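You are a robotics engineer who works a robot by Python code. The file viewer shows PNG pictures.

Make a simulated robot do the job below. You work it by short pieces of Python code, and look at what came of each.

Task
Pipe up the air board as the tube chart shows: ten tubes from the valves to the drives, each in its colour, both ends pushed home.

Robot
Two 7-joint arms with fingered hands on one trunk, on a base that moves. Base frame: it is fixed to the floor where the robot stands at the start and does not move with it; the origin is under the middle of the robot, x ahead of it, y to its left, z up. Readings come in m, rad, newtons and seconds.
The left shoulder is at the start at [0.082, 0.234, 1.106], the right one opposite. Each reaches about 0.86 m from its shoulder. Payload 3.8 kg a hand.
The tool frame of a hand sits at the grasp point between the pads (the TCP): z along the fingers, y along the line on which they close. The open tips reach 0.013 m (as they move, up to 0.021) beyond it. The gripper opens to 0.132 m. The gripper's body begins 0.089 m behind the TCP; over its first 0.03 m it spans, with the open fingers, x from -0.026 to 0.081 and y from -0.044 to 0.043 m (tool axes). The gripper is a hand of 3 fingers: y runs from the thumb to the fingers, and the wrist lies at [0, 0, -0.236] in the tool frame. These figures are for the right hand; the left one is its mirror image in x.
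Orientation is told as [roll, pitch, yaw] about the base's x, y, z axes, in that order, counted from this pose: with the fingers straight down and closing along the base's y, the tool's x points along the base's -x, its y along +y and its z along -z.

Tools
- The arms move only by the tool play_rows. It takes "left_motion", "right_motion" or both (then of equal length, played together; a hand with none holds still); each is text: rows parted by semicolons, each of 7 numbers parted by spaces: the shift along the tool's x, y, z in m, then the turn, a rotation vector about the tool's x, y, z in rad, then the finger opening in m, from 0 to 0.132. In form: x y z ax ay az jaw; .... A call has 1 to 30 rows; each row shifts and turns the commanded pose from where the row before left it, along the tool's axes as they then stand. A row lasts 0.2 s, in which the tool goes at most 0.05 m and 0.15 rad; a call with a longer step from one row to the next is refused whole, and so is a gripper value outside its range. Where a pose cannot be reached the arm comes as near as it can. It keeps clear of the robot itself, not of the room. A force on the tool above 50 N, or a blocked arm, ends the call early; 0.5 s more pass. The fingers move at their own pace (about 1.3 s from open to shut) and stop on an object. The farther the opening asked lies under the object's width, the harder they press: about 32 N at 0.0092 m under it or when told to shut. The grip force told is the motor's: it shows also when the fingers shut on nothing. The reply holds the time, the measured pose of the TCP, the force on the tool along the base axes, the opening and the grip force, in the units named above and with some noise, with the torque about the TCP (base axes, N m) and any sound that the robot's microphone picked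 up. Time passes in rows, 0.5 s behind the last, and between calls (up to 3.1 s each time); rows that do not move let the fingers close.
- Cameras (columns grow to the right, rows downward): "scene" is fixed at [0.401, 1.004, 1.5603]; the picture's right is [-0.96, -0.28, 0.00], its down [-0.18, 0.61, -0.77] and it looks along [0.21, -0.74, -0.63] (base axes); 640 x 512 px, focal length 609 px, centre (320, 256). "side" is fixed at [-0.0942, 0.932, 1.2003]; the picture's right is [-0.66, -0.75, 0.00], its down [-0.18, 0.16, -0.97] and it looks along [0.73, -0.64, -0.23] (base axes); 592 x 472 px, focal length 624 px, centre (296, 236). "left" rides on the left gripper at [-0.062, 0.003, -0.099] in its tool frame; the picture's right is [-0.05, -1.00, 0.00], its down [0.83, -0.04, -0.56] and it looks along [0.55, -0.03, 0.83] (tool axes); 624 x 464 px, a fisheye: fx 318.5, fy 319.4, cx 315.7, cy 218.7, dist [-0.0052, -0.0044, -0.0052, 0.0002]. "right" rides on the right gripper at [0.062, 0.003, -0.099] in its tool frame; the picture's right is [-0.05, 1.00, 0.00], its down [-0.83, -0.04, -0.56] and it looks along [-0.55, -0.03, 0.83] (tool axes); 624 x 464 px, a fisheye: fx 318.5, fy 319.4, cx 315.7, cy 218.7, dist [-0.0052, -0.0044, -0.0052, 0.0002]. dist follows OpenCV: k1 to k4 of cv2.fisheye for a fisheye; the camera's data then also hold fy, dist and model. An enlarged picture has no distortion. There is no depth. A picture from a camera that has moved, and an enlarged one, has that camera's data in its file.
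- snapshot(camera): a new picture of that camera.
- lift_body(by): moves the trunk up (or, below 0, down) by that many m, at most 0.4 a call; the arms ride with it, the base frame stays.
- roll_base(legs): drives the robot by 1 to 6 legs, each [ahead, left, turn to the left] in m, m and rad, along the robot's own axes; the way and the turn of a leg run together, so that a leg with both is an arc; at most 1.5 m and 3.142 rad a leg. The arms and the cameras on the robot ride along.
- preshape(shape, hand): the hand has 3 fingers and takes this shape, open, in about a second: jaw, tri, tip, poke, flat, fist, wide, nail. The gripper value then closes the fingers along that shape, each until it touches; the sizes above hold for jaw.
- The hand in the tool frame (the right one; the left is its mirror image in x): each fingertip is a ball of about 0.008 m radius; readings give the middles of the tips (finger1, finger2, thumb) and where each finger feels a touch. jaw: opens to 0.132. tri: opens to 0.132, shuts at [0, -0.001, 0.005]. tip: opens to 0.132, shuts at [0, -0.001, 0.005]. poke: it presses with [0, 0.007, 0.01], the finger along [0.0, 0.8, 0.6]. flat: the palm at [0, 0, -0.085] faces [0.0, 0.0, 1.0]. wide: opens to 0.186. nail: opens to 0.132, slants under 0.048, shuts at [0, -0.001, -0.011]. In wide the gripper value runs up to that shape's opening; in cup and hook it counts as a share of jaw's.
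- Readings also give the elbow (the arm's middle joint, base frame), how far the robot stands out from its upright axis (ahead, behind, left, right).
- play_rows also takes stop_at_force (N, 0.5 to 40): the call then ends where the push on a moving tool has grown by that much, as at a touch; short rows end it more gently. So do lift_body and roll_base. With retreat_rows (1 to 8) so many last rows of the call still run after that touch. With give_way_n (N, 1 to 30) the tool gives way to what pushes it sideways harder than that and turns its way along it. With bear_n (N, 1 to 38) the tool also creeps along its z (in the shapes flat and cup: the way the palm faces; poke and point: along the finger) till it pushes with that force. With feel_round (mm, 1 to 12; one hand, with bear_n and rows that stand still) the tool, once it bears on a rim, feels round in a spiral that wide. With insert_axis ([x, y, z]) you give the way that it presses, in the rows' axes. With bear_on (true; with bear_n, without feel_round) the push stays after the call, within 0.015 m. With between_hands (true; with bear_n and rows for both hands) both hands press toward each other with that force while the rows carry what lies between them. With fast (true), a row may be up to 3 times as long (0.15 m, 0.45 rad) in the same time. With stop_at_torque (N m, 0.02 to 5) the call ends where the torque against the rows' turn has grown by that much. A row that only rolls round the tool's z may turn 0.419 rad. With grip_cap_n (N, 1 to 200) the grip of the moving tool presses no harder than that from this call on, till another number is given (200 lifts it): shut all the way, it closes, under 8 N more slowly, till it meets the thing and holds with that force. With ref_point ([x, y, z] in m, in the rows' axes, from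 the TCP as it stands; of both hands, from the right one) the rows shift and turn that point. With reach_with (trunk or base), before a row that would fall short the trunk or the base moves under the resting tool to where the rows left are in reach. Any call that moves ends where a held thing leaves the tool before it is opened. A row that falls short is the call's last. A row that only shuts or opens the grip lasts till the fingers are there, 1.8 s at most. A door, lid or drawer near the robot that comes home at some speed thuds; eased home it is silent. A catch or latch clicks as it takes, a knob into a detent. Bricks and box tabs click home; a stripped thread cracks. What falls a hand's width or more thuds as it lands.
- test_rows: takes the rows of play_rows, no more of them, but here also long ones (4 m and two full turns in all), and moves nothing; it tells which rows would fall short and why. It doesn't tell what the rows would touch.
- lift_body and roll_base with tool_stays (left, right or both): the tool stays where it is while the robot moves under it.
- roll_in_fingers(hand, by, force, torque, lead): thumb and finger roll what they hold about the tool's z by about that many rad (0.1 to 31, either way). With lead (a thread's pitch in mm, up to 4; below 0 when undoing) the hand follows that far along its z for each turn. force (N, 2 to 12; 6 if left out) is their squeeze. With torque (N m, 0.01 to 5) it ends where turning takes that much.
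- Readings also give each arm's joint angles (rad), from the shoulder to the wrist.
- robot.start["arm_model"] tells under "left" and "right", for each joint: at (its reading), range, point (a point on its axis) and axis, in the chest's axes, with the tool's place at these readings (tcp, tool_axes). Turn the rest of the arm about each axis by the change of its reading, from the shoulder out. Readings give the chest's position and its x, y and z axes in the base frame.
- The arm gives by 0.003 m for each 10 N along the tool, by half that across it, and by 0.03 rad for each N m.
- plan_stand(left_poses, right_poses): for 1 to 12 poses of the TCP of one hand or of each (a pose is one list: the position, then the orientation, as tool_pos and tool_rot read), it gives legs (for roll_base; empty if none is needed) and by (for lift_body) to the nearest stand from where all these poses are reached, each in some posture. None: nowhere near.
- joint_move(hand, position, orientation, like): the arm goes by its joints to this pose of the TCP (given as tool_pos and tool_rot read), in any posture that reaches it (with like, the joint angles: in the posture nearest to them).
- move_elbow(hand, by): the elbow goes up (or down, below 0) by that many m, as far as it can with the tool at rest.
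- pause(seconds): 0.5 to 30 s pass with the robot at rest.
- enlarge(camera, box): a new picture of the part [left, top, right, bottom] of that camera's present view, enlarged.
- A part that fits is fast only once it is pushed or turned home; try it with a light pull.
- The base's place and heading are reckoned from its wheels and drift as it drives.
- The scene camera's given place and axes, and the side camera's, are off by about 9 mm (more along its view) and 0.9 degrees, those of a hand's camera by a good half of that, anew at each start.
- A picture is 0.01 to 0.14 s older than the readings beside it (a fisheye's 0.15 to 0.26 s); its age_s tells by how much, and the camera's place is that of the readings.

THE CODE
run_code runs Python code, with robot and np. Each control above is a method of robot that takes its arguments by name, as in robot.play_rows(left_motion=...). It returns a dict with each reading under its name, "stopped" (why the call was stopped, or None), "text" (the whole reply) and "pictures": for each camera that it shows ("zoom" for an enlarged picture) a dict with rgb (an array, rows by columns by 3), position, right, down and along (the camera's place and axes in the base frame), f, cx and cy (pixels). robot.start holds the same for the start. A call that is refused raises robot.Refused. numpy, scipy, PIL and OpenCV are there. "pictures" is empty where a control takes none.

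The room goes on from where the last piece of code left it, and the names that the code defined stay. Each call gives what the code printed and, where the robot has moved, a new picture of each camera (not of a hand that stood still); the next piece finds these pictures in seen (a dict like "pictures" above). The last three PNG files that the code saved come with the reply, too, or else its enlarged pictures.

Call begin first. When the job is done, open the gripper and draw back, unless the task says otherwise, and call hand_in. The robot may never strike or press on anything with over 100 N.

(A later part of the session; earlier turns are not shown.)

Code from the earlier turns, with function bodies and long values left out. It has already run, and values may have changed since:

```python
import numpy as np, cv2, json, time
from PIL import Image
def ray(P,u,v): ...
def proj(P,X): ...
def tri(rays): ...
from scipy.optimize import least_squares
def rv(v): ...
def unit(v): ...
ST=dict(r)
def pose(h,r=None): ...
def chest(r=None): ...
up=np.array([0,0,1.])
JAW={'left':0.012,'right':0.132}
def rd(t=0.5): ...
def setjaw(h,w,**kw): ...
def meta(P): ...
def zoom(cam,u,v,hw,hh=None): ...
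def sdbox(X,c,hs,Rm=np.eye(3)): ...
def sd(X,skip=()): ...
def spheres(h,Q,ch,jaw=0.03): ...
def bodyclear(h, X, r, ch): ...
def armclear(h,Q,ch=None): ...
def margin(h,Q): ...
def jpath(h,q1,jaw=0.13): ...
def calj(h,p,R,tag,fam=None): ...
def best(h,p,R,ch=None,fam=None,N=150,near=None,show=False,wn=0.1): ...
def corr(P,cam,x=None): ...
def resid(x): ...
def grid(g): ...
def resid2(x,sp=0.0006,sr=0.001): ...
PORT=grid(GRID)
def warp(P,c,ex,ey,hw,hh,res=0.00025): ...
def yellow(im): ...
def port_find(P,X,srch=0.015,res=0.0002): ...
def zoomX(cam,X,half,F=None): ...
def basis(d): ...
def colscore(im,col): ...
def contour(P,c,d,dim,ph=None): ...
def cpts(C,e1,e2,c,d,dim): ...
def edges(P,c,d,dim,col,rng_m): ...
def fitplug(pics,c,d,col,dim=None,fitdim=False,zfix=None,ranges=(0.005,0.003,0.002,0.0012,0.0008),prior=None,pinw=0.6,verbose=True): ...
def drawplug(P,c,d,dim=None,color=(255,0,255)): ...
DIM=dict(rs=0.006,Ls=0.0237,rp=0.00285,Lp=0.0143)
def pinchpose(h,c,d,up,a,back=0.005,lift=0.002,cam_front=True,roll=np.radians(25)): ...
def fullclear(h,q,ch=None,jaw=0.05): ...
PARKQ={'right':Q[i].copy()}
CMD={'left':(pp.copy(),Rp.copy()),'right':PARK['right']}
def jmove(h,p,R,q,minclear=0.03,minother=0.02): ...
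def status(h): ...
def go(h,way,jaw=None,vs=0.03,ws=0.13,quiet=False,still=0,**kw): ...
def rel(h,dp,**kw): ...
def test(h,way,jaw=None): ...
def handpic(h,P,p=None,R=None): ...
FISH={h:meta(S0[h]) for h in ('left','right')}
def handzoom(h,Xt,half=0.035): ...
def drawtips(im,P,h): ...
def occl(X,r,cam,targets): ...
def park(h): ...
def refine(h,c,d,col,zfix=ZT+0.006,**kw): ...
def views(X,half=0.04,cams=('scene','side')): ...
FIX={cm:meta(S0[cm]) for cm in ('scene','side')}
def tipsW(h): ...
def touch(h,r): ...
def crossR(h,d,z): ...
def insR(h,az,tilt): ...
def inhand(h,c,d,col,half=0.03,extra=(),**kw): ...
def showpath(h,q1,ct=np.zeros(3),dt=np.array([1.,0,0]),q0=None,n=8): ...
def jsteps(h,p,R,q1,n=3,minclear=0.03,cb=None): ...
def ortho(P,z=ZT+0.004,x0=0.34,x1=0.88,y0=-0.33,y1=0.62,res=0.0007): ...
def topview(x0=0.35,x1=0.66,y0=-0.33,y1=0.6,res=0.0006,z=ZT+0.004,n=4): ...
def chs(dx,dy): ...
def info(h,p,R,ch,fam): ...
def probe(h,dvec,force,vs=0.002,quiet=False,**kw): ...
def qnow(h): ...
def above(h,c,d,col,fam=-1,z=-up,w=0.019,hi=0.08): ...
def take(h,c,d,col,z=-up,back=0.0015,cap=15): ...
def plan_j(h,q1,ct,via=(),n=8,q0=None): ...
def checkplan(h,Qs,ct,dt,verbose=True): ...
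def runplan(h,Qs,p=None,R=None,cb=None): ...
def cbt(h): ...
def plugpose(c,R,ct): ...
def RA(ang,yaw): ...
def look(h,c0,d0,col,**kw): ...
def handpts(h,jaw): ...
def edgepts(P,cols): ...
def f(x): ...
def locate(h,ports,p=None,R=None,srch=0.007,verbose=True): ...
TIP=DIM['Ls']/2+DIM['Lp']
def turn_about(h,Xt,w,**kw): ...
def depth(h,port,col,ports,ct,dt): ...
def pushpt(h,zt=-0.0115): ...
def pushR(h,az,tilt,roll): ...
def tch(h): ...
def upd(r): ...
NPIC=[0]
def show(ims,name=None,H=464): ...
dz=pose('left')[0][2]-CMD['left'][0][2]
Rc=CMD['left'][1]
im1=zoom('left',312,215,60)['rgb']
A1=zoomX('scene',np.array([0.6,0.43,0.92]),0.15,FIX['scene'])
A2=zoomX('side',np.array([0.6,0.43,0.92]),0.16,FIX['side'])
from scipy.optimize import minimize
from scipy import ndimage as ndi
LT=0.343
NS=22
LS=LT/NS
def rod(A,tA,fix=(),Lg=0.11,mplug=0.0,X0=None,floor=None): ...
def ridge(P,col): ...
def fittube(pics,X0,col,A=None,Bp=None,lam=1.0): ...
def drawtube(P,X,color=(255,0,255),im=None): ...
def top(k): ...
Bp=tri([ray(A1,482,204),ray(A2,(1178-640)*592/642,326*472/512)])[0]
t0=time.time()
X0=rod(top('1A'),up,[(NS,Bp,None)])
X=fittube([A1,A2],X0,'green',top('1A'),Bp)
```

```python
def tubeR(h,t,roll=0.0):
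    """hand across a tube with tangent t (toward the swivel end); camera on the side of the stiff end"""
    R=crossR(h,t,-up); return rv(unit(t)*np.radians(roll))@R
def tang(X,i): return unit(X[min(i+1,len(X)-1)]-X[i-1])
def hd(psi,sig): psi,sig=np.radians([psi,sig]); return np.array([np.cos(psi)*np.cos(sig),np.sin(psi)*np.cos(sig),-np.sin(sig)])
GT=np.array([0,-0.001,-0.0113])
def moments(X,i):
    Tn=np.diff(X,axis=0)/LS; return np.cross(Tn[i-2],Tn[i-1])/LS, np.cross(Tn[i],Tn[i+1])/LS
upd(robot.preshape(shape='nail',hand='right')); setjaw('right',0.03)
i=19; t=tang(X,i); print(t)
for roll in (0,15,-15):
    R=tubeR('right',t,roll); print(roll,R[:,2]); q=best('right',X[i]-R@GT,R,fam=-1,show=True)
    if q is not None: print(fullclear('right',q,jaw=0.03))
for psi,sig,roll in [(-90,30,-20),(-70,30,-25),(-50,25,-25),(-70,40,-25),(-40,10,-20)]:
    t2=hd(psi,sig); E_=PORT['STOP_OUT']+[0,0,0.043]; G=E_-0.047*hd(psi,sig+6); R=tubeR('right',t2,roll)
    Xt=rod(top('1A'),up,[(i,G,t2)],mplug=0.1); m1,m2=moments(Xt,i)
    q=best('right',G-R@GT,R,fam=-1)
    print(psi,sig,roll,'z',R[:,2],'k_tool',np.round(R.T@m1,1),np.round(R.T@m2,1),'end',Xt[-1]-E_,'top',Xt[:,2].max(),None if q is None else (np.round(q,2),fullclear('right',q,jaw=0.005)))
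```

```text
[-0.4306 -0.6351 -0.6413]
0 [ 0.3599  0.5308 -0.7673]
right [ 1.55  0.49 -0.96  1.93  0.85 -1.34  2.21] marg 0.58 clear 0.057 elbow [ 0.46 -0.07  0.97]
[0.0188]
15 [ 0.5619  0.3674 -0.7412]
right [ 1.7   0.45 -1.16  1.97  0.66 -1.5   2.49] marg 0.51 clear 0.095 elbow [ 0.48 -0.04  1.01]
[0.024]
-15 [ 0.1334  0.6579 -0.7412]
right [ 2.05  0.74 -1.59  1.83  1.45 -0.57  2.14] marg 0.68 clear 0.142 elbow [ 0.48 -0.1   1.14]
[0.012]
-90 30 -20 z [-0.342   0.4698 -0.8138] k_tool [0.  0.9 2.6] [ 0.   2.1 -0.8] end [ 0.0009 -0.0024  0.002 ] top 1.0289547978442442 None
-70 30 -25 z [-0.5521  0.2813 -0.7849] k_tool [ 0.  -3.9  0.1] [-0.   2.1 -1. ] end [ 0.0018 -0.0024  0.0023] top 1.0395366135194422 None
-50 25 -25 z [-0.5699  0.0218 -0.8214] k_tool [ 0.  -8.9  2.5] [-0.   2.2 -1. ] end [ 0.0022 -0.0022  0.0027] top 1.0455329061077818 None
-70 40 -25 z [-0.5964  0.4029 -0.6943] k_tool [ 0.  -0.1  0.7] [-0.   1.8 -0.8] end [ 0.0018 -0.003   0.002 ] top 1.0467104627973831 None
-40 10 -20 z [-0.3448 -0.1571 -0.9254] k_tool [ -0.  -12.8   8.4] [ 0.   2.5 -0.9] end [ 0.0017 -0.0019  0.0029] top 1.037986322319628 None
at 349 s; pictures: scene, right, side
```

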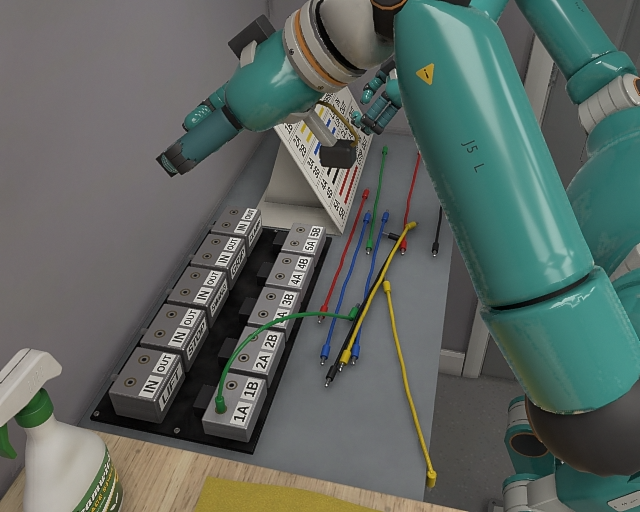

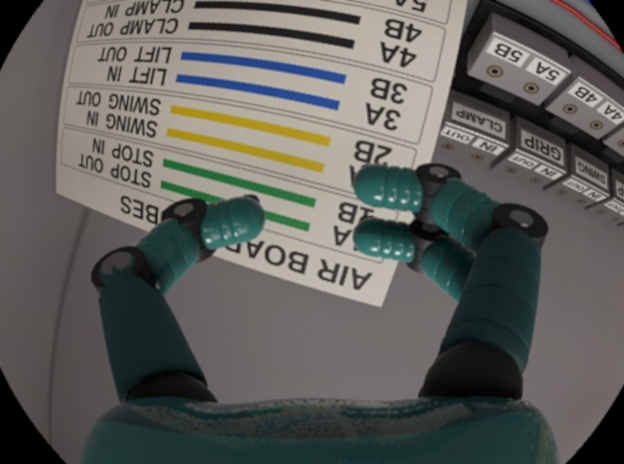

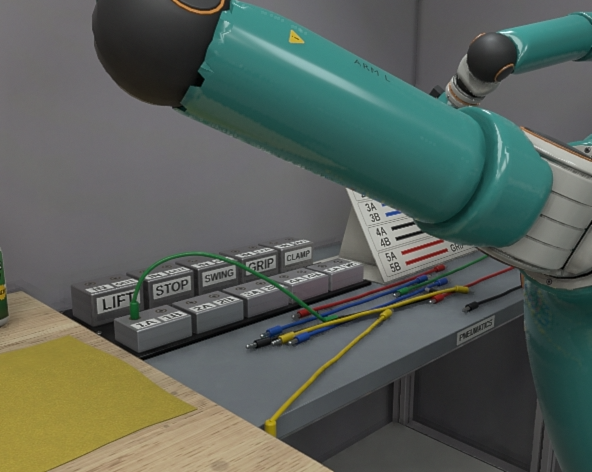

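```python
def info2(h,p,R,ch=None,fam=-1,jaw=0.01):
    q=best(h,p,R,ch=ch,fam=fam,N=60)
    return 'none' if q is None else 'm%.2f c%3d q5%5.1f q6%5.1f q7%5.1f'%(margin(h,q),fullclear(h,q,ch,jaw)[0]*1e3,q[4],q[5],q[6])
for h in ('left','right'):
  for fam in (-1,1):
    print(h,fam,'pick',[(roll,info2(h,X[i]-tubeR(h,t,roll)@GT,tubeR(h,t,roll),fam=fam,jaw=0.03)) for roll in (0,20,35)])
    for psi,sig in [(-90,30),(-70,30)]:
        t2=hd(psi,sig); G=PORT['STOP_OUT']+[0,0,0.032]-0.047*hd(psi,sig+6)
        print('   ',psi,sig,[(roll,info2(h,G-tubeR(h,t2,roll)@GT,tubeR(h,t2,roll),fam=fam)) for roll in (25,40,50)])
```

```text
left -1 pick [(0, 'm0.35 c 22 q5  1.6 q6 -1.3 q7 -2.0'), (20, 'm0.21 c 12 q5  1.1 q6 -1.2 q7 -1.6'), (35, 'm0.08 c  3 q5 -0.6 q6 -1.7 q7  2.2')]
    -90 30 [(25, 'm0.61 c 28 q5  1.4 q6 -1.3 q7 -2.4'), (40, 'm0.61 c 23 q5  0.9 q6 -1.4 q7 -2.3'), (50, 'm0.66 c 18 q5  0.7 q6 -1.3 q7 -2.2')]
    -70 30 [(25, 'm0.53 c 31 q5  1.6 q6 -1.5 q7 -2.2'), (40, 'm0.56 c 23 q5  1.2 q6 -1.5 q7 -2.0'), (50, 'm0.57 c 18 q5  1.0 q6 -1.4 q7 -1.8')]
left 1 pick [(0, 'm0.46 c 22 q5 -1.6 q6  1.4 q7  1.2'), (20, 'm0.21 c 12 q5 -2.0 q6  1.2 q7  1.5'), (35, 'm0.08 c  3 q5  2.5 q6  1.7 q7 -0.9')]
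    -90 30 [(25, 'm0.61 c 28 q5 -1.7 q6  1.3 q7  0.8'), (40, 'm0.67 c 23 q5 -2.2 q6  1.3 q7  0.9'), (50, 'm0.51 c 18 q5 -2.3 q6  1.1 q7  1.2')]
    -70 30 [(25, 'm0.46 c 31 q5 -1.7 q6  1.6 q7  0.9'), (40, 'm0.56 c 23 q5 -1.9 q6  1.4 q7  1.2'), (50, 'm0.51 c 18 q5 -2.2 q6  1.5 q7  1.3')]
right -1 pick [(0, 'm0.58 c 18 q5  0.8 q6 -1.3 q7  2.2'), (20, 'm0.42 c 20 q5  0.6 q6 -1.6 q7  2.6'), (35, 'm0.18 c 12 q5  0.6 q6 -1.7 q7  2.8')]
    -90 30 [(25, 'none'), (40, 'none'), (50, 'm0.30 c 26 q5  1.2 q6 -0.7 q7  1.6')]
    -70 30 [(25, 'none'), (40, 'm0.17 c 30 q5  1.9 q6 -0.8 q7  0.5'), (50, 'm0.55 c 26 q5  1.4 q6 -0.5 q7  1.2')]
right 1 pick [(0, 'm0.58 c 18 q5 -2.3 q6  1.3 q7 -0.9'), (20, 'm0.55 c 20 q5 -2.3 q6  1.1 q7 -0.0'), (35, 'm0.54 c 12 q5 -2.3 q6  1.5 q7 -0.0')]
    -90 30 [(25, 'none'), (40, 'none'), (50, 'm0.30 c 26 q5 -1.9 q6  0.7 q7 -1.6')]
    -70 30 [(25, 'none'), (40, 'm0.17 c 30 q5 -1.2 q6  0.8 q7 -2.7'), (50, 'm0.55 c 26 q5 -1.8 q6  0.6 q7 -2.0')]
at 349 s; pictures: none, as the robot has not moved
```

```python
h='left'; R=tubeR(h,t,5); GT=np.array([0,-0.001,-0.012]); p=X[i]-R@GT
setjaw(h,0.03)
qd=best(h,p,R,fam=-1,show=True,near=np.array([1.5,1,-1,2,1.6,-1.3,-2.0]),wn=0.05); q=best(h,p-0.07*R[:,2],R,fam=-1,near=qd,wn=0.3,show=True)
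def tubeclear(h,Qs,tubes,jaw=None):
    Q=[]; q0=qnow(h)
    for q in Qs: Q+=list(q0+np.linspace(0,1,25)[:,None]*(q-q0)); q0=q
    Xs,r,nh=spheres(h,np.array(Q),chest(),JAW[h] if jaw is None else jaw); Tt=np.vstack(tubes)
    return float((np.linalg.norm(Xs[:,:,None]-Tt[None,None],axis=-1)-r[None,:,None]).min()-0.003)
print(jpath(h,q),tubeclear(h,[q],[X]))
```

```text
left [ 2.36  0.74 -1.92  2.1   1.36 -1.58 -1.95] marg 0.41 clear 0.161 elbow [0.46 0.48 1.22]
left [ 2.5   0.69 -1.85  2.12  1.55 -1.63 -1.93] marg 0.38 clear 0.115 elbow [0.44 0.45 1.27]
(np.float64(0.049), 'valves', 29, 'other arm', np.float64(0.085)) 0.06186110073283288
at 350 s; pictures: scene, left, side
```

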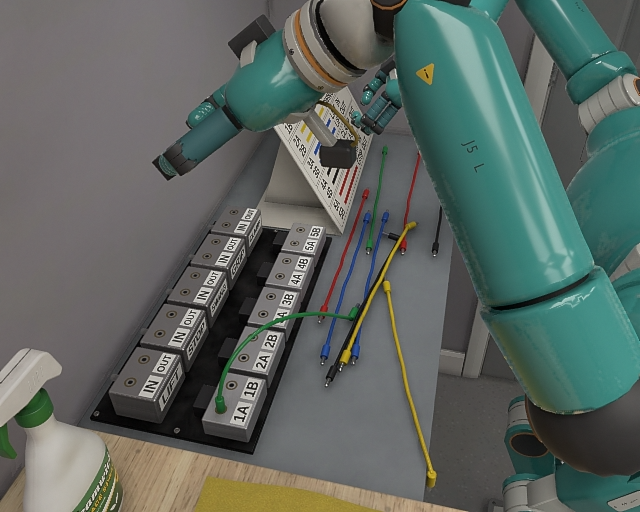

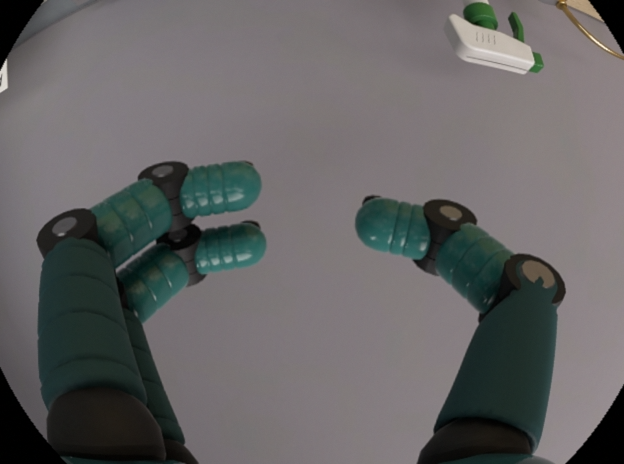

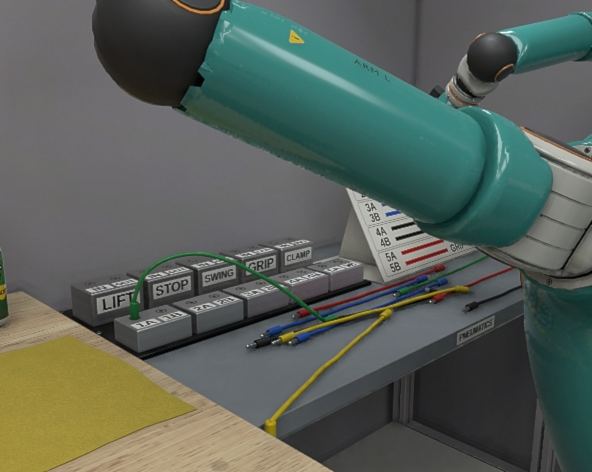

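```python
jmove(h,p-0.07*R[:,2],R,q); print(test(h,(p,R)))
go(h,(p,R),vs=0.012,still=2)
P=zoom(h,312,215,110); Pw=handpic(h,P,*pose(h)); ims=[drawtube(Pw,X)]
for w in (0.008,0.002):
    setjaw(h,w); r=rd(); print(w,ST[h+'_grasp_force'],ST[h+'_fingertips'],tch(h)); ims.append(zoom(h,312,215,110)['rgb'])
show(ims+[P['rgb'] for P in views(X[i],0.05,('side',))])
```

```text
jmove 0.074 table 0.085 stopped None [2.478, 0.696, -1.82, 2.122, 1.548, -1.66, -1.925] err [-0.3 -0.3 -0. ]
every row is in reach
left at [0.5565 0.3425 0.8818] cmd-meas [ 0.5 -0.6 -0.4] 0.2deg F [-1.2, 0.6, 0.0] w 0.0289 g 0.1 q [ 2.36  0.75 -1.92  2.1   1.37 -1.58 -1.96]
0.008 0.0 [[-0.0122, 0.0122, -0.0111], [0.0118, 0.013, -0.0112], [-0.0003, -0.0133, -0.0117]] [[nan, nan, nan], [nan, nan, nan], [nan, nan, nan]]
0.002 32.0 [[-0.0128, 0.0046, -0.0099], [0.0115, 0.0034, -0.0116], [-0.0002, -0.0121, -0.0113]] [[nan, nan, nan], [nan, nan, nan], [nan, nan, nan]]
at 357 s; pictures: scene, left, side, v0004.png
```

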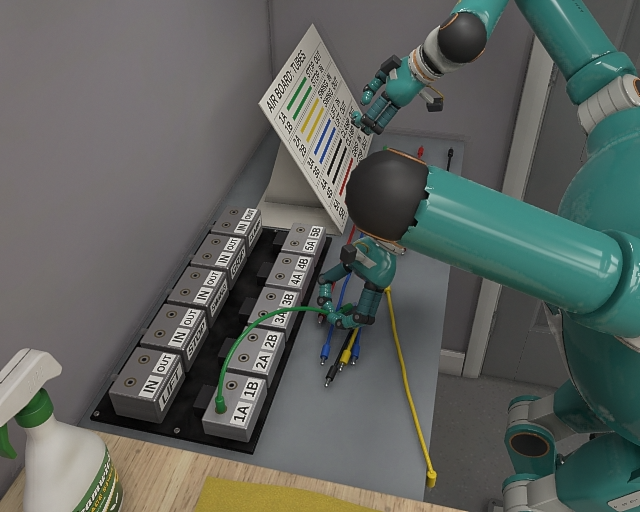

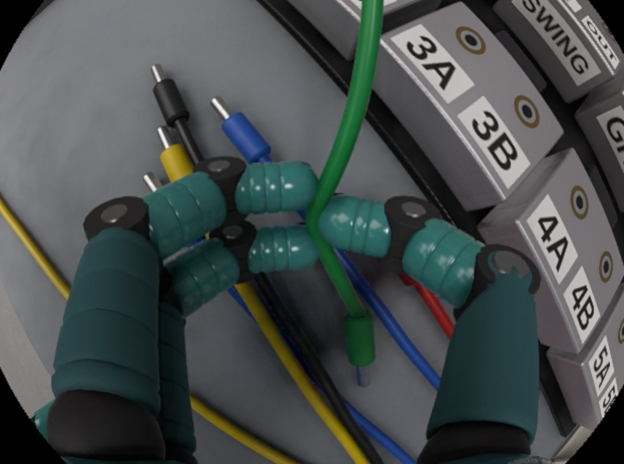

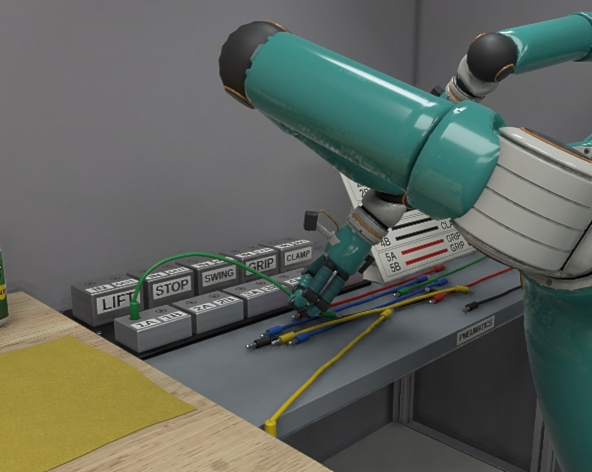

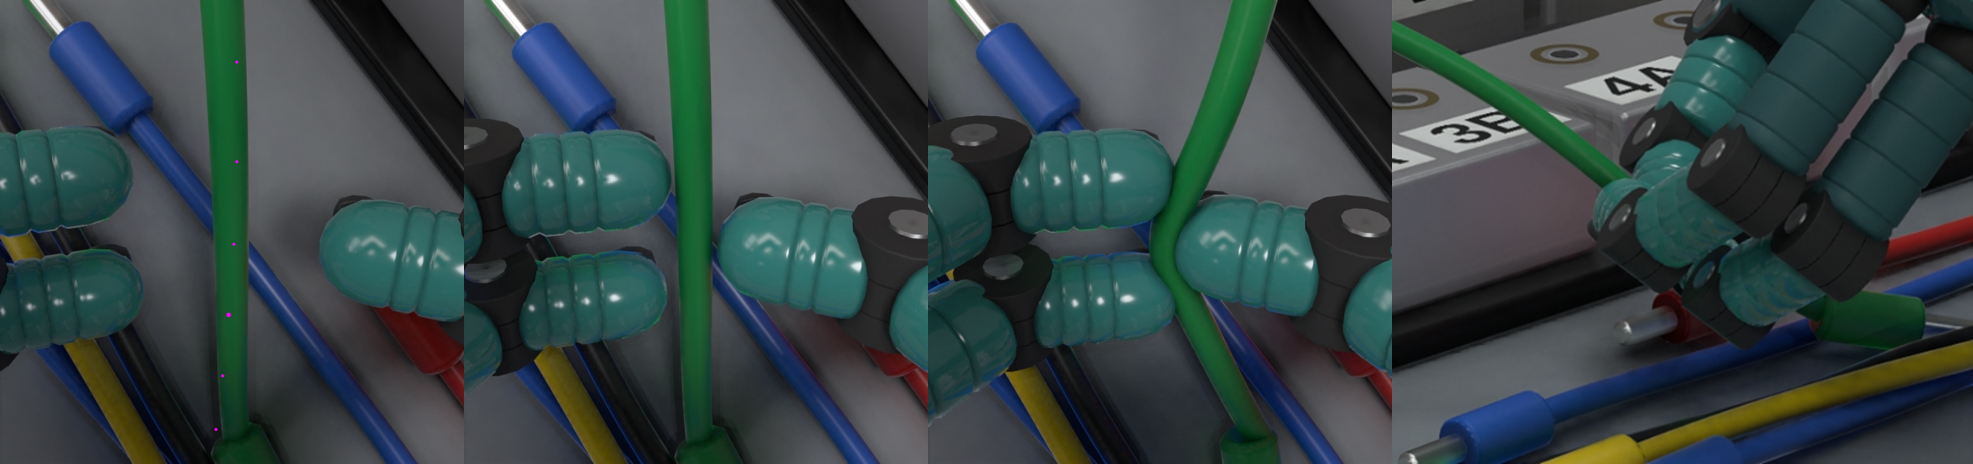

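```python
setjaw(h,0.0,grip_cap_n=10)
R1=tubeR(h,hd(-105,33),15)
way=[plugpose(X[i]+[0.01,0.015,0.06],R,GT),plugpose((0.66,0.385,0.985),R1,GT)]
print(test(h,way)); r=go(h,way,vs=0.012,ws=0.06,still=3)
ims=[zoom(h,330,290,110)['rgb']]; rd(1); ims.append(zoom(h,330,290,110)['rgb'])
show(ims+[P['rgb'] for P in views(np.array([0.665,0.35,0.95]),0.06)])
```

```text
every row is in reach
left at [0.6646 0.3907 0.974 ] cmd-meas [-0.9 -0.   1.1] 0.2deg F [0.0, 0.7, 0.1] w 0.0 g 10.2 q [ 2.43  0.95 -1.87  1.77  1.46 -1.54 -2.22]
at 363 s; pictures: scene, left, side
```

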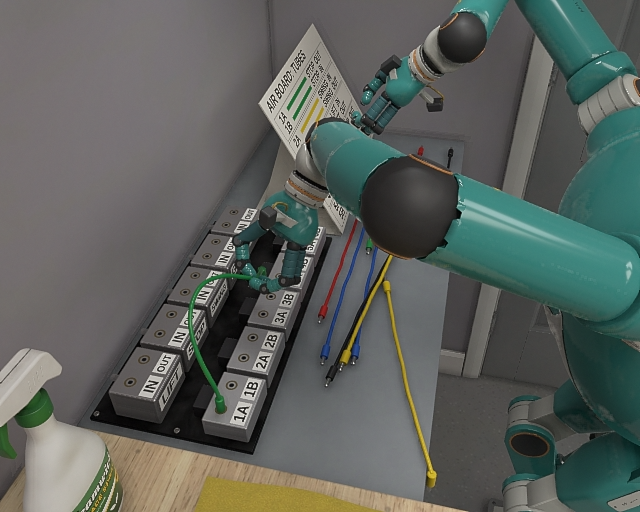

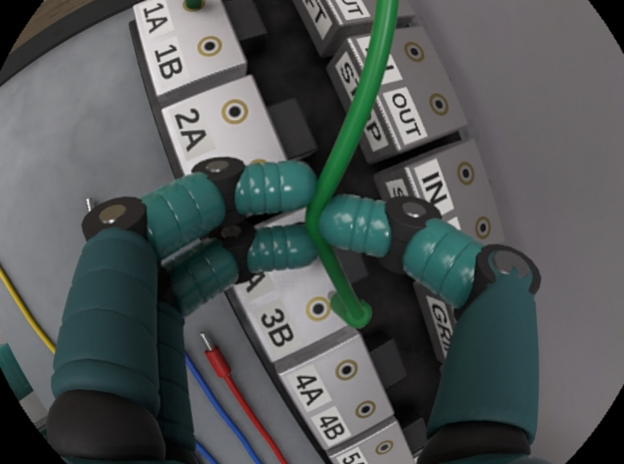

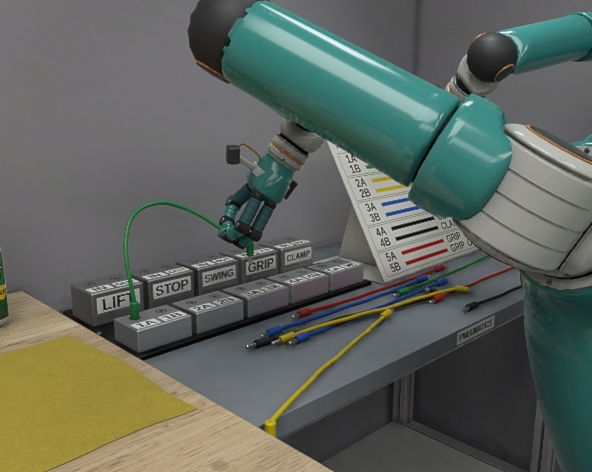

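View /workdir/runs/start0/v0005.png

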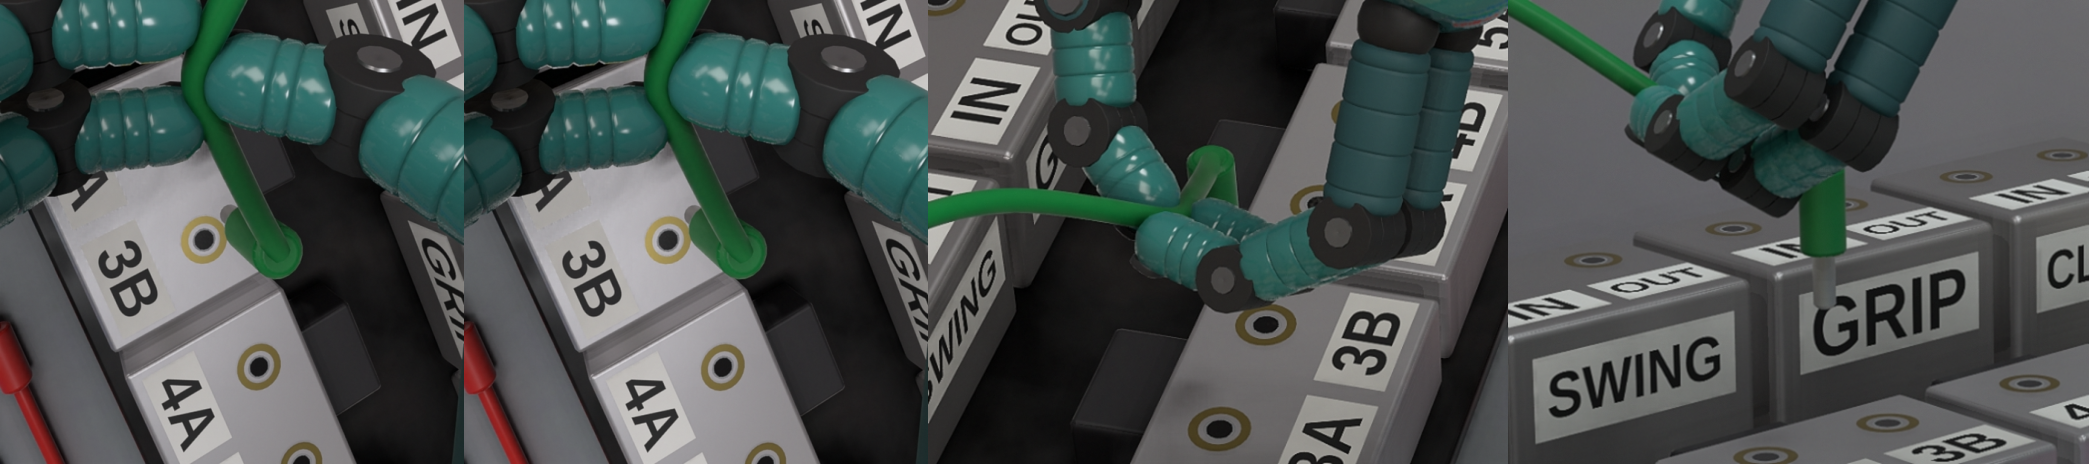

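```python
def show(ims,name=None,H=464):
    NPIC[0]+=1
    wt=sum(i.shape[1]*H/i.shape[0] for i in ims)
    if wt>1880: H=int(H*1880/wt)
    Image.fromarray(np.hstack([cv2.resize(i,(int(i.shape[1]*H/i.shape[0]),H),interpolation=cv2.INTER_AREA) for i in ims])).save(f'v{NPIC[0]:04d}.png')
def dangle(h,c0,col,ports=None,cams=('scene','side'),ranges=(0.005,0.003,0.002,0.0012,0.0008),wv=30):
    """fit a hanging plug; c0: guess of sleeve centre in W"""
    pt,Rt=locate(h,ports,verbose=False) if ports else pose(h)
    P=handpic(h,handzoom(h,Rt.T@(c0-pt),0.03),pt,Rt); pics=[P]+views(c0,0.035,cams)
    c,d,_,inl=fitplug(pics,c0,-up,col,ranges=ranges,prior=lambda c,d:d[:2]*wv,verbose=False)
    return c,d,inl,[drawplug(P,c,d) for P in pics],(pt,Rt)
Et=tri([ray(handpic(h,FISH[h],*pose(h)),358,313),ray(corr(FIX['scene'],'scene'),262,270)]); print(Et)
c,d,inl,ims,(pt,Rt)=dangle(h,Et[0]-[0,0,0.012],'green',['2A','1B','4A','4B','STOP_OUT','SWING_IN'])
et=Rt.T@(c-d*0.012-pt); print(c,d,inl,'top in tool',et)
show(ims)
R2=tubeR(h,hd(-90,30),28)
way=[plugpose((0.735,0.385,0.985),tubeR(h,hd(-97,32),22),et),plugpose(PORT['STOP_OUT']+[0,0,0.038+0.014],R2,et)]
print(test(h,way)); q=best(h,*way[-1],fam=-1,near=qnow(h),show=True); print(fullclear(h,q,jaw=0.004))
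```

```text
(array([0.6704, 0.3382, 0.9611]), [0.00046903497215149213, 0.00046903497215134733])
[0.6699 0.3389 0.9528] [-0.0176  0.002  -0.9998] 93 top in tool [ 0.0466 -0.0237 -0.0128]
every row is in reach
left [ 2.3   0.98 -1.88  1.43  1.3  -1.35 -2.3 ] marg 0.66 clear 0.158 elbow [0.44 0.55 1.22]
[0.0371]
at 363 s; pictures: scene, side, v0006.png
```

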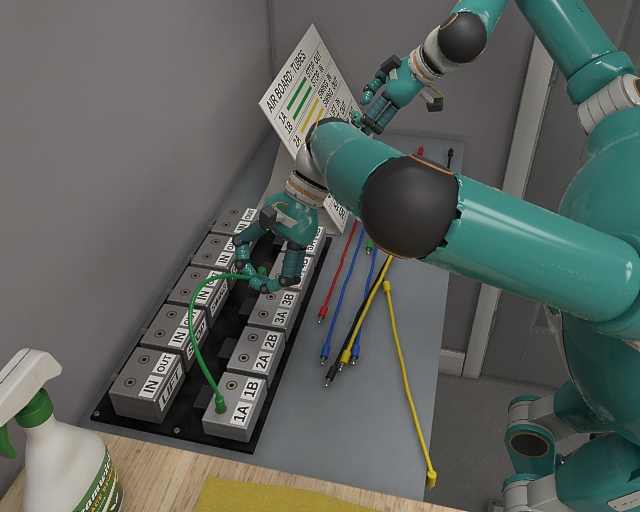

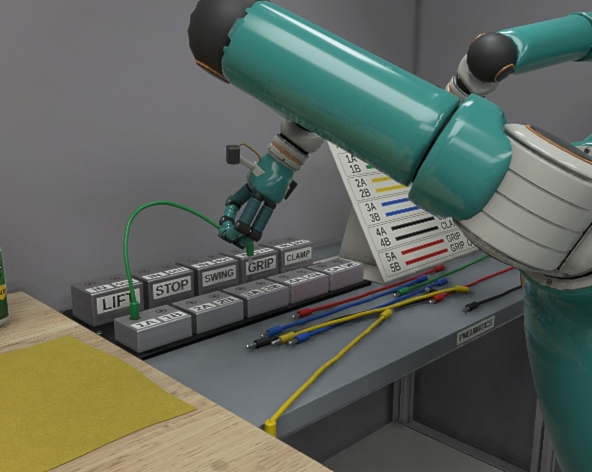

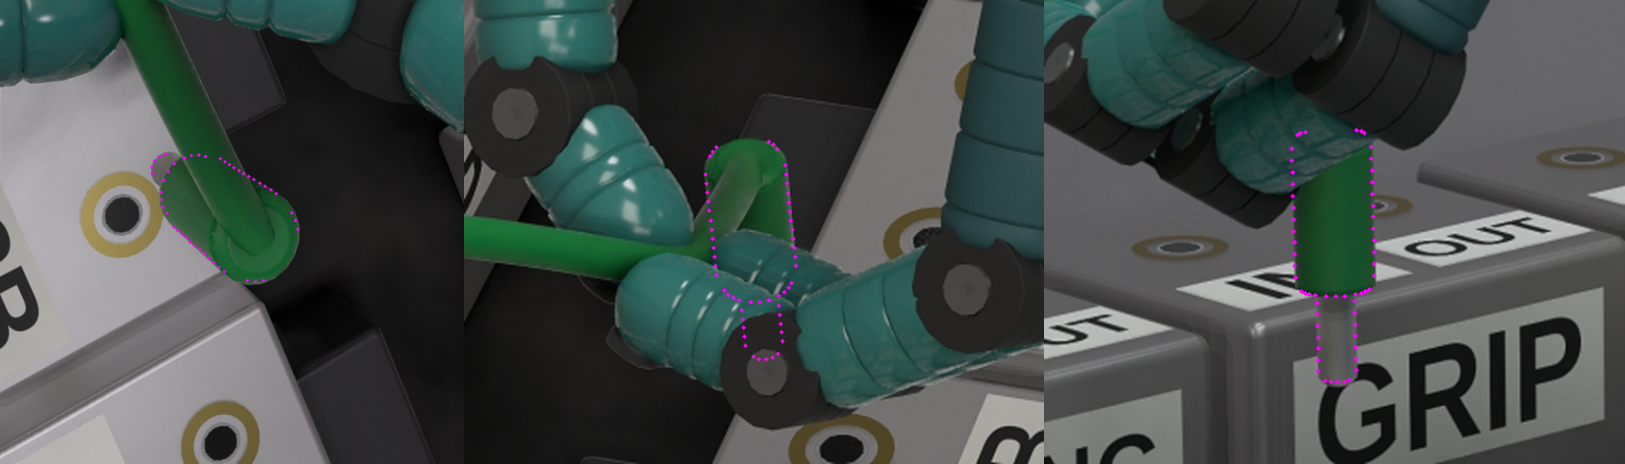

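```python
r=go(h,way,vs=0.012,ws=0.06,still=5)
PS=['STOP_IN','LIFT_OUT','LIFT_IN','SWING_IN','SWING_OUT','2A','2B','1B','3A']
def hang_over(h,port,col,et,ports,dz,cams=('scene','side'),rg=(0.004,0.002,0.0012,0.0008)):
    p_,R_=pose(h); c,d,inl,ims,(pt,Rt)=dangle(h,p_+R_@et-[0,0,0.012],col,ports,cams,rg)
    et=Rt.T@(c-d*0.012-pt); e=c+TIP*d-PORT[port]; print('tip-port',np.round(e*1e3,1),'dir',np.round(d,3),'inl',inl,'et',np.round(et*1e3,1))
    return et,e,ims
et,e,ims=hang_over(h,'STOP_OUT','green',et,PS,0); show(ims)
rel(h,-e+[0,0,0.004],vs=0.005,still=5,quiet=True)
et,e,ims=hang_over(h,'STOP_OUT','green',et,PS,0,rg=(0.002,0.0012,0.0008)); show(ims)
```

```text
left at [0.7755 0.4723 0.9658] cmd-meas [ 0.5 -0.3  2. ] 0.3deg F [-0.1, -0.2, 0.8] w 0.0 g 10.5 q [ 2.3   0.97 -1.89  1.43  1.29 -1.34 -2.3 ]
tip-port [-1.   0.4 11. ] dir [-0.006 -0.001 -1.   ] inl 85 et [ 46.8 -23.2 -11.1]
tip-port [-0.   0.3  4.6] dir [-0.012 -0.    -1.   ] inl 87 et [ 46.5 -23.3 -11. ]
at 368 s; pictures: scene, left, side, v0007.png, v0008.png
```

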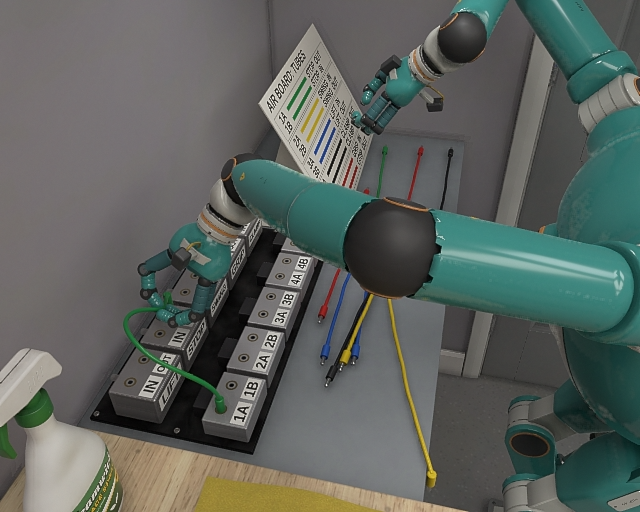

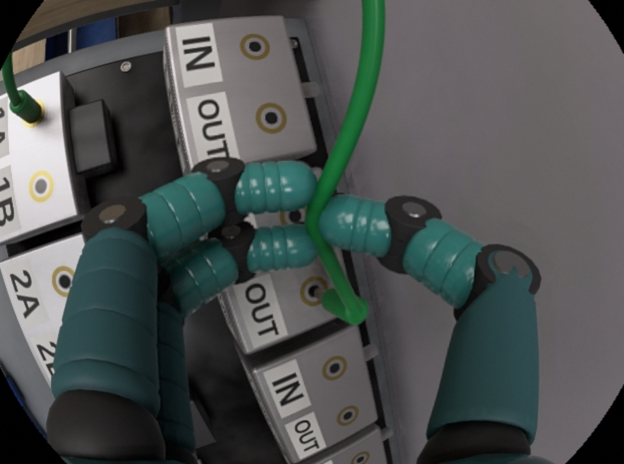

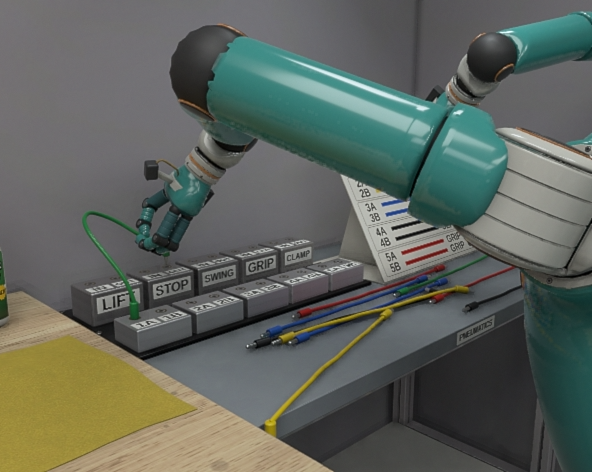

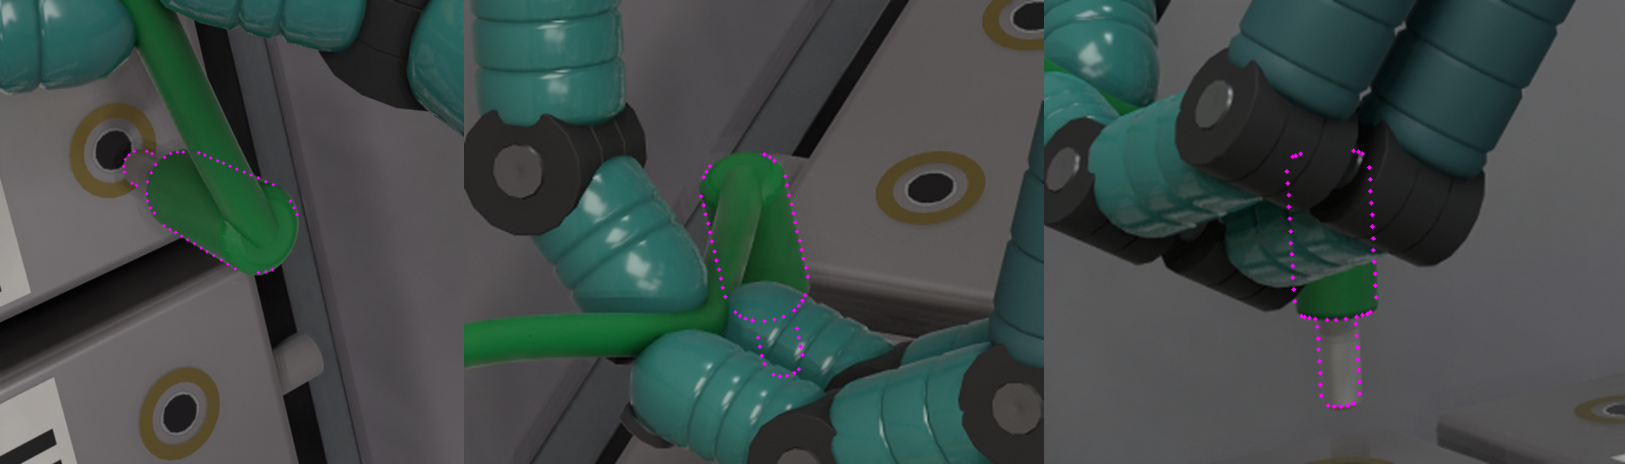

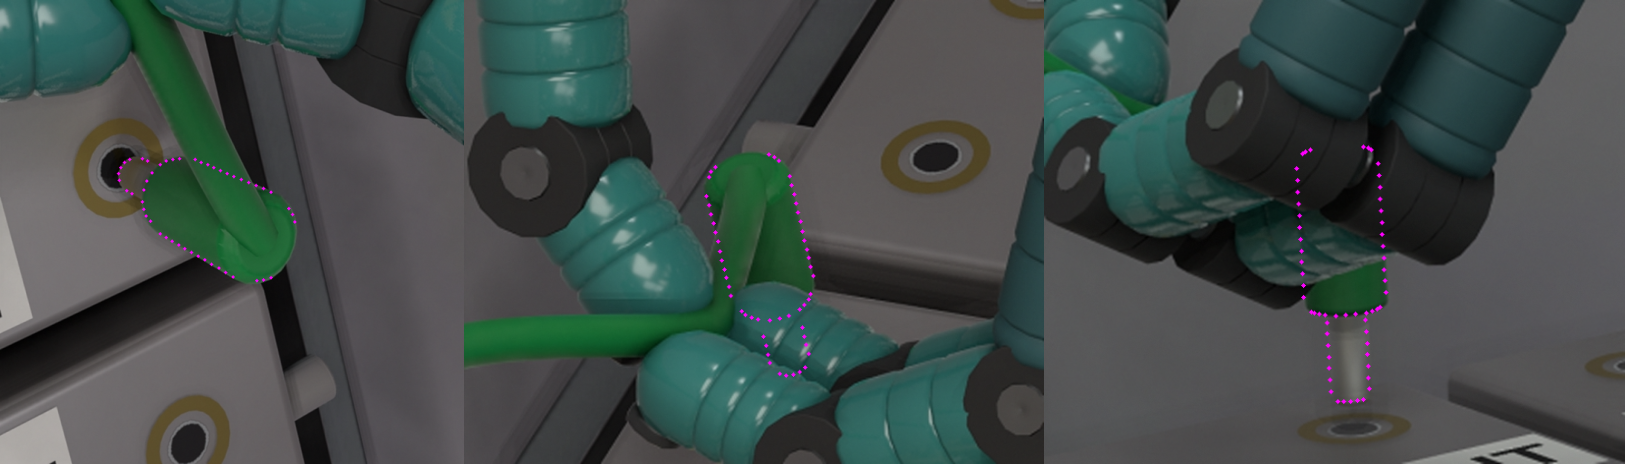

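```python
rel(h,[-e[0],-e[1],-0.014],vs=0.002,still=3,quiet=True)
et2,e,ims=hang_over(h,'STOP_OUT','green',et,PS,0); show(ims)
```

```text
tip-port [-0.1  0.2 -2.1] dir [-0.079  0.022 -0.997] inl 85 et [ 44.  -27.5 -16.4]
at 371 s; pictures: scene, left, side, v0009.png
```

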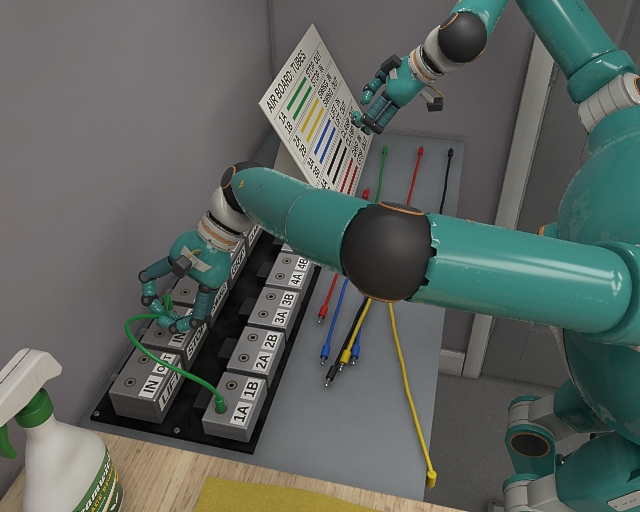

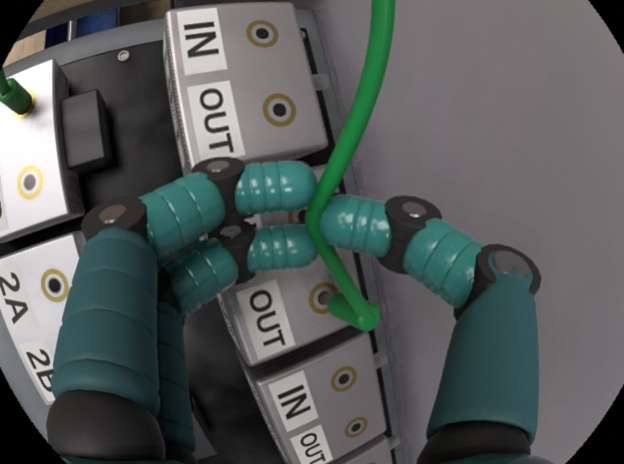

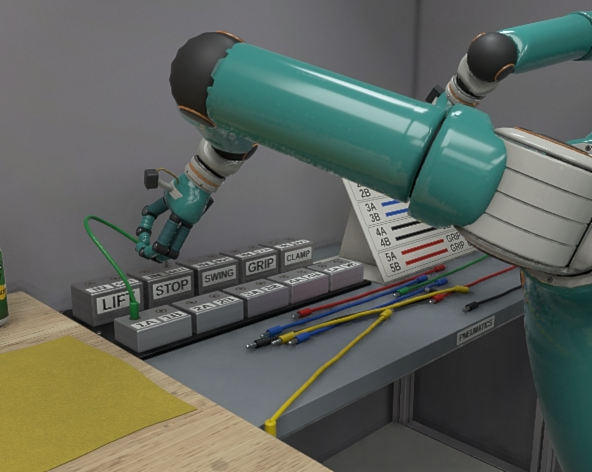

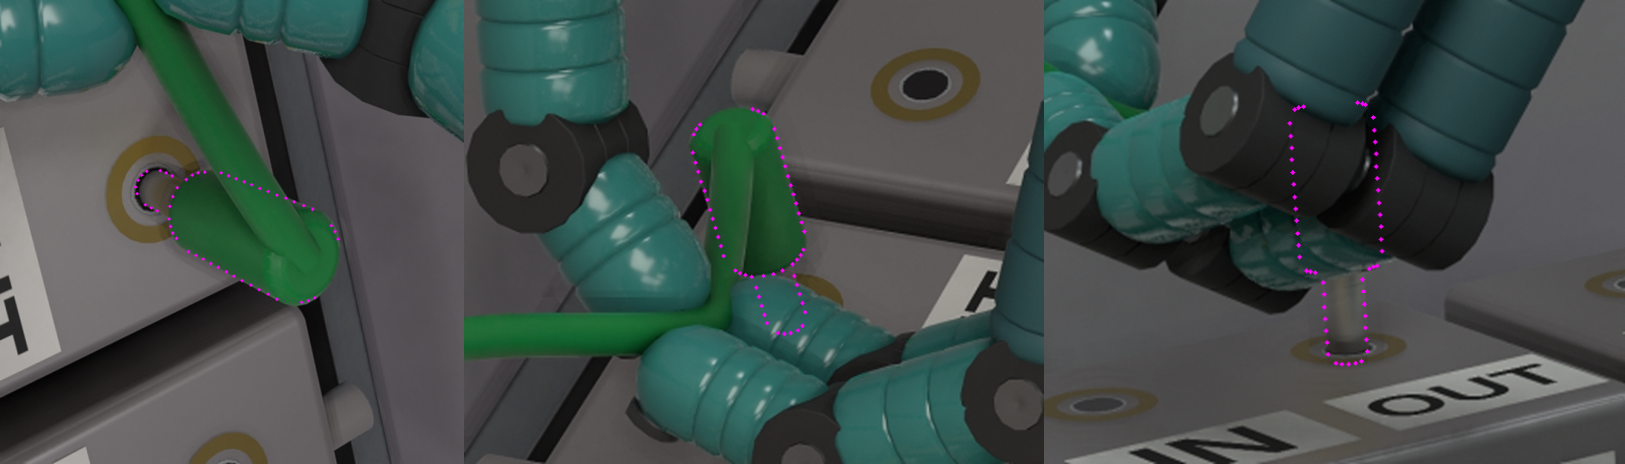

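```python
rel(h,[-0.003,0.001,0],vs=0.001,still=2,quiet=True)
et2,e,ims=hang_over(h,'STOP_OUT','green',et2,PS,0)
p0,R0_=CMD[h]
go(h,[(p0+0.0025*np.array([np.cos(a),np.sin(a),0]),R0_) for a in np.linspace(0,4*np.pi,17)]+[(p0,R0_)],vs=0.003,still=2,quiet=True)
et2,e,ims2=hang_over(h,'STOP_OUT','green',et2,PS,0); show([ims[0],ims[2],ims2[0],ims2[2]])
```

```text
tip-port [-0.4  0.4 -2.1] dir [ 0.001 -0.002 -1.   ] inl 85 et [ 44.4 -27.5 -15.4]
tip-port [-0.8  0.9 -0.5] dir [ 0.001 -0.    -1.   ] inl 73 et [ 42.3 -27.1 -16.8]
at 376 s; pictures: scene, left, side, v0010.png
```

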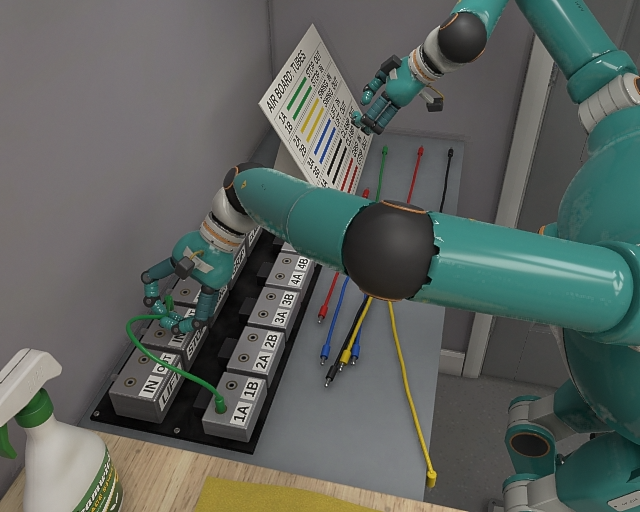

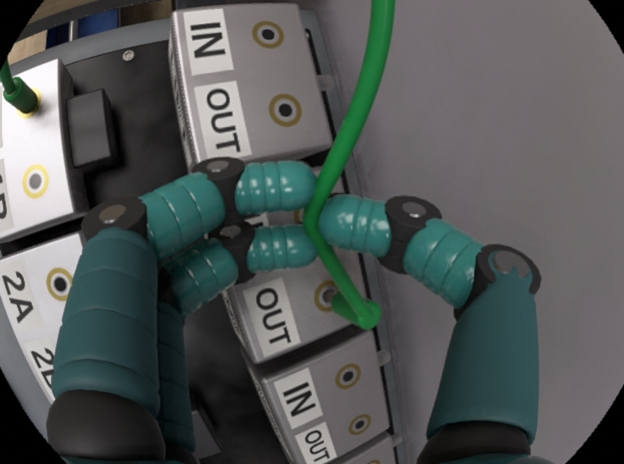

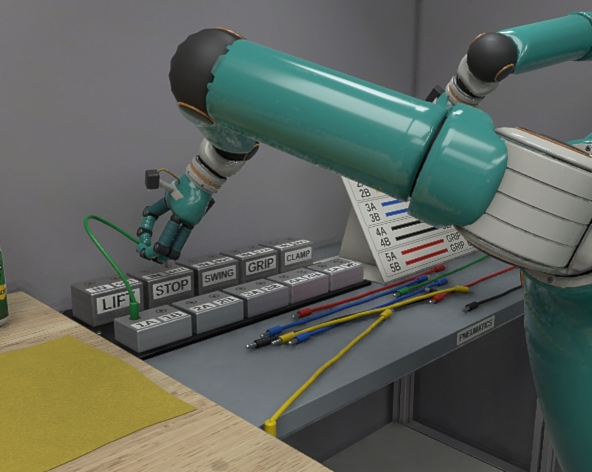

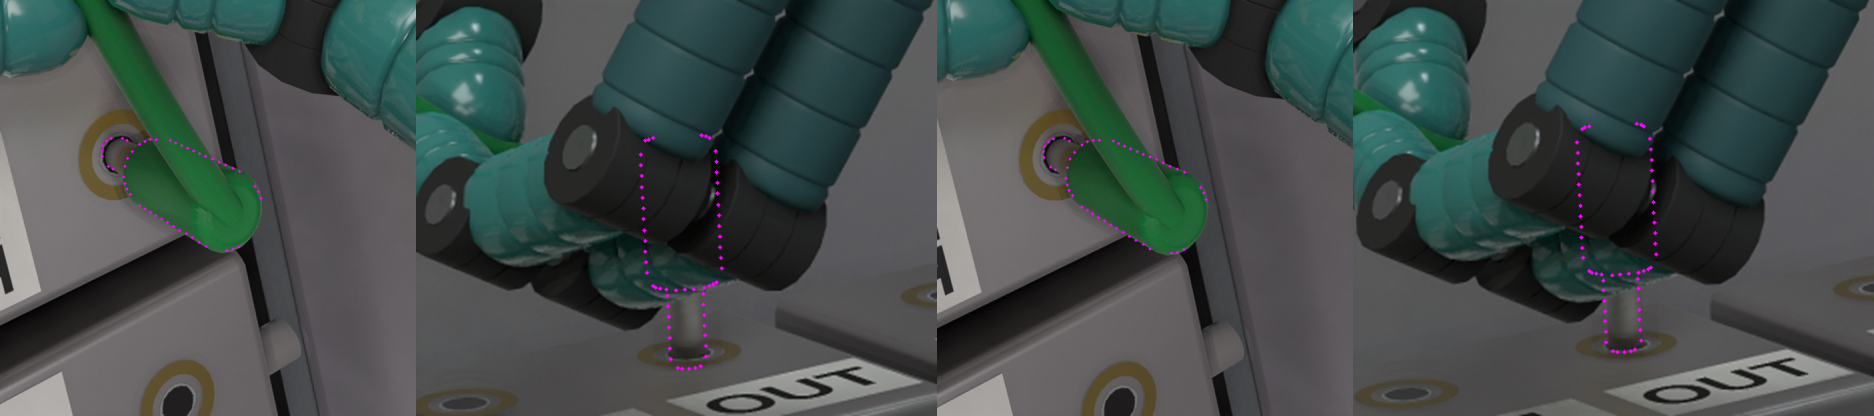

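```python
r0=rd(4); F0=np.array(r0['left_mean force'])
rel(h,[-0.003,0.003,-0.008],vs=0.002,still=2,quiet=True); r=rd(4); print(np.array(r['left_mean force'])-F0,tch(h))
p_,R_=pose(h); et2=R_.T@(PORT['STOP_OUT']+[0,0,0.036]-p_)
et2,e,ims=hang_over(h,'STOP_OUT','green',et2,PS,0); show(ims)
H=handpts(h,0.002); print(np.sort((p_+H[:,:3]@R_.T)[:,2]-H[:,3])[:4]-0.912)
```

```text
[0.08 0.06 0.38] [[nan, nan, nan], [nan, nan, nan], [nan, nan, nan]]
tip-port [-0.6  0.5 -1.8] dir [ 0.071 -0.082 -0.994] inl 80 et [ 40.2 -30.7 -22.3]
[0.0098 0.0175 0.0218 0.0241]
at 386 s; pictures: scene, left, side, v0011.png
```

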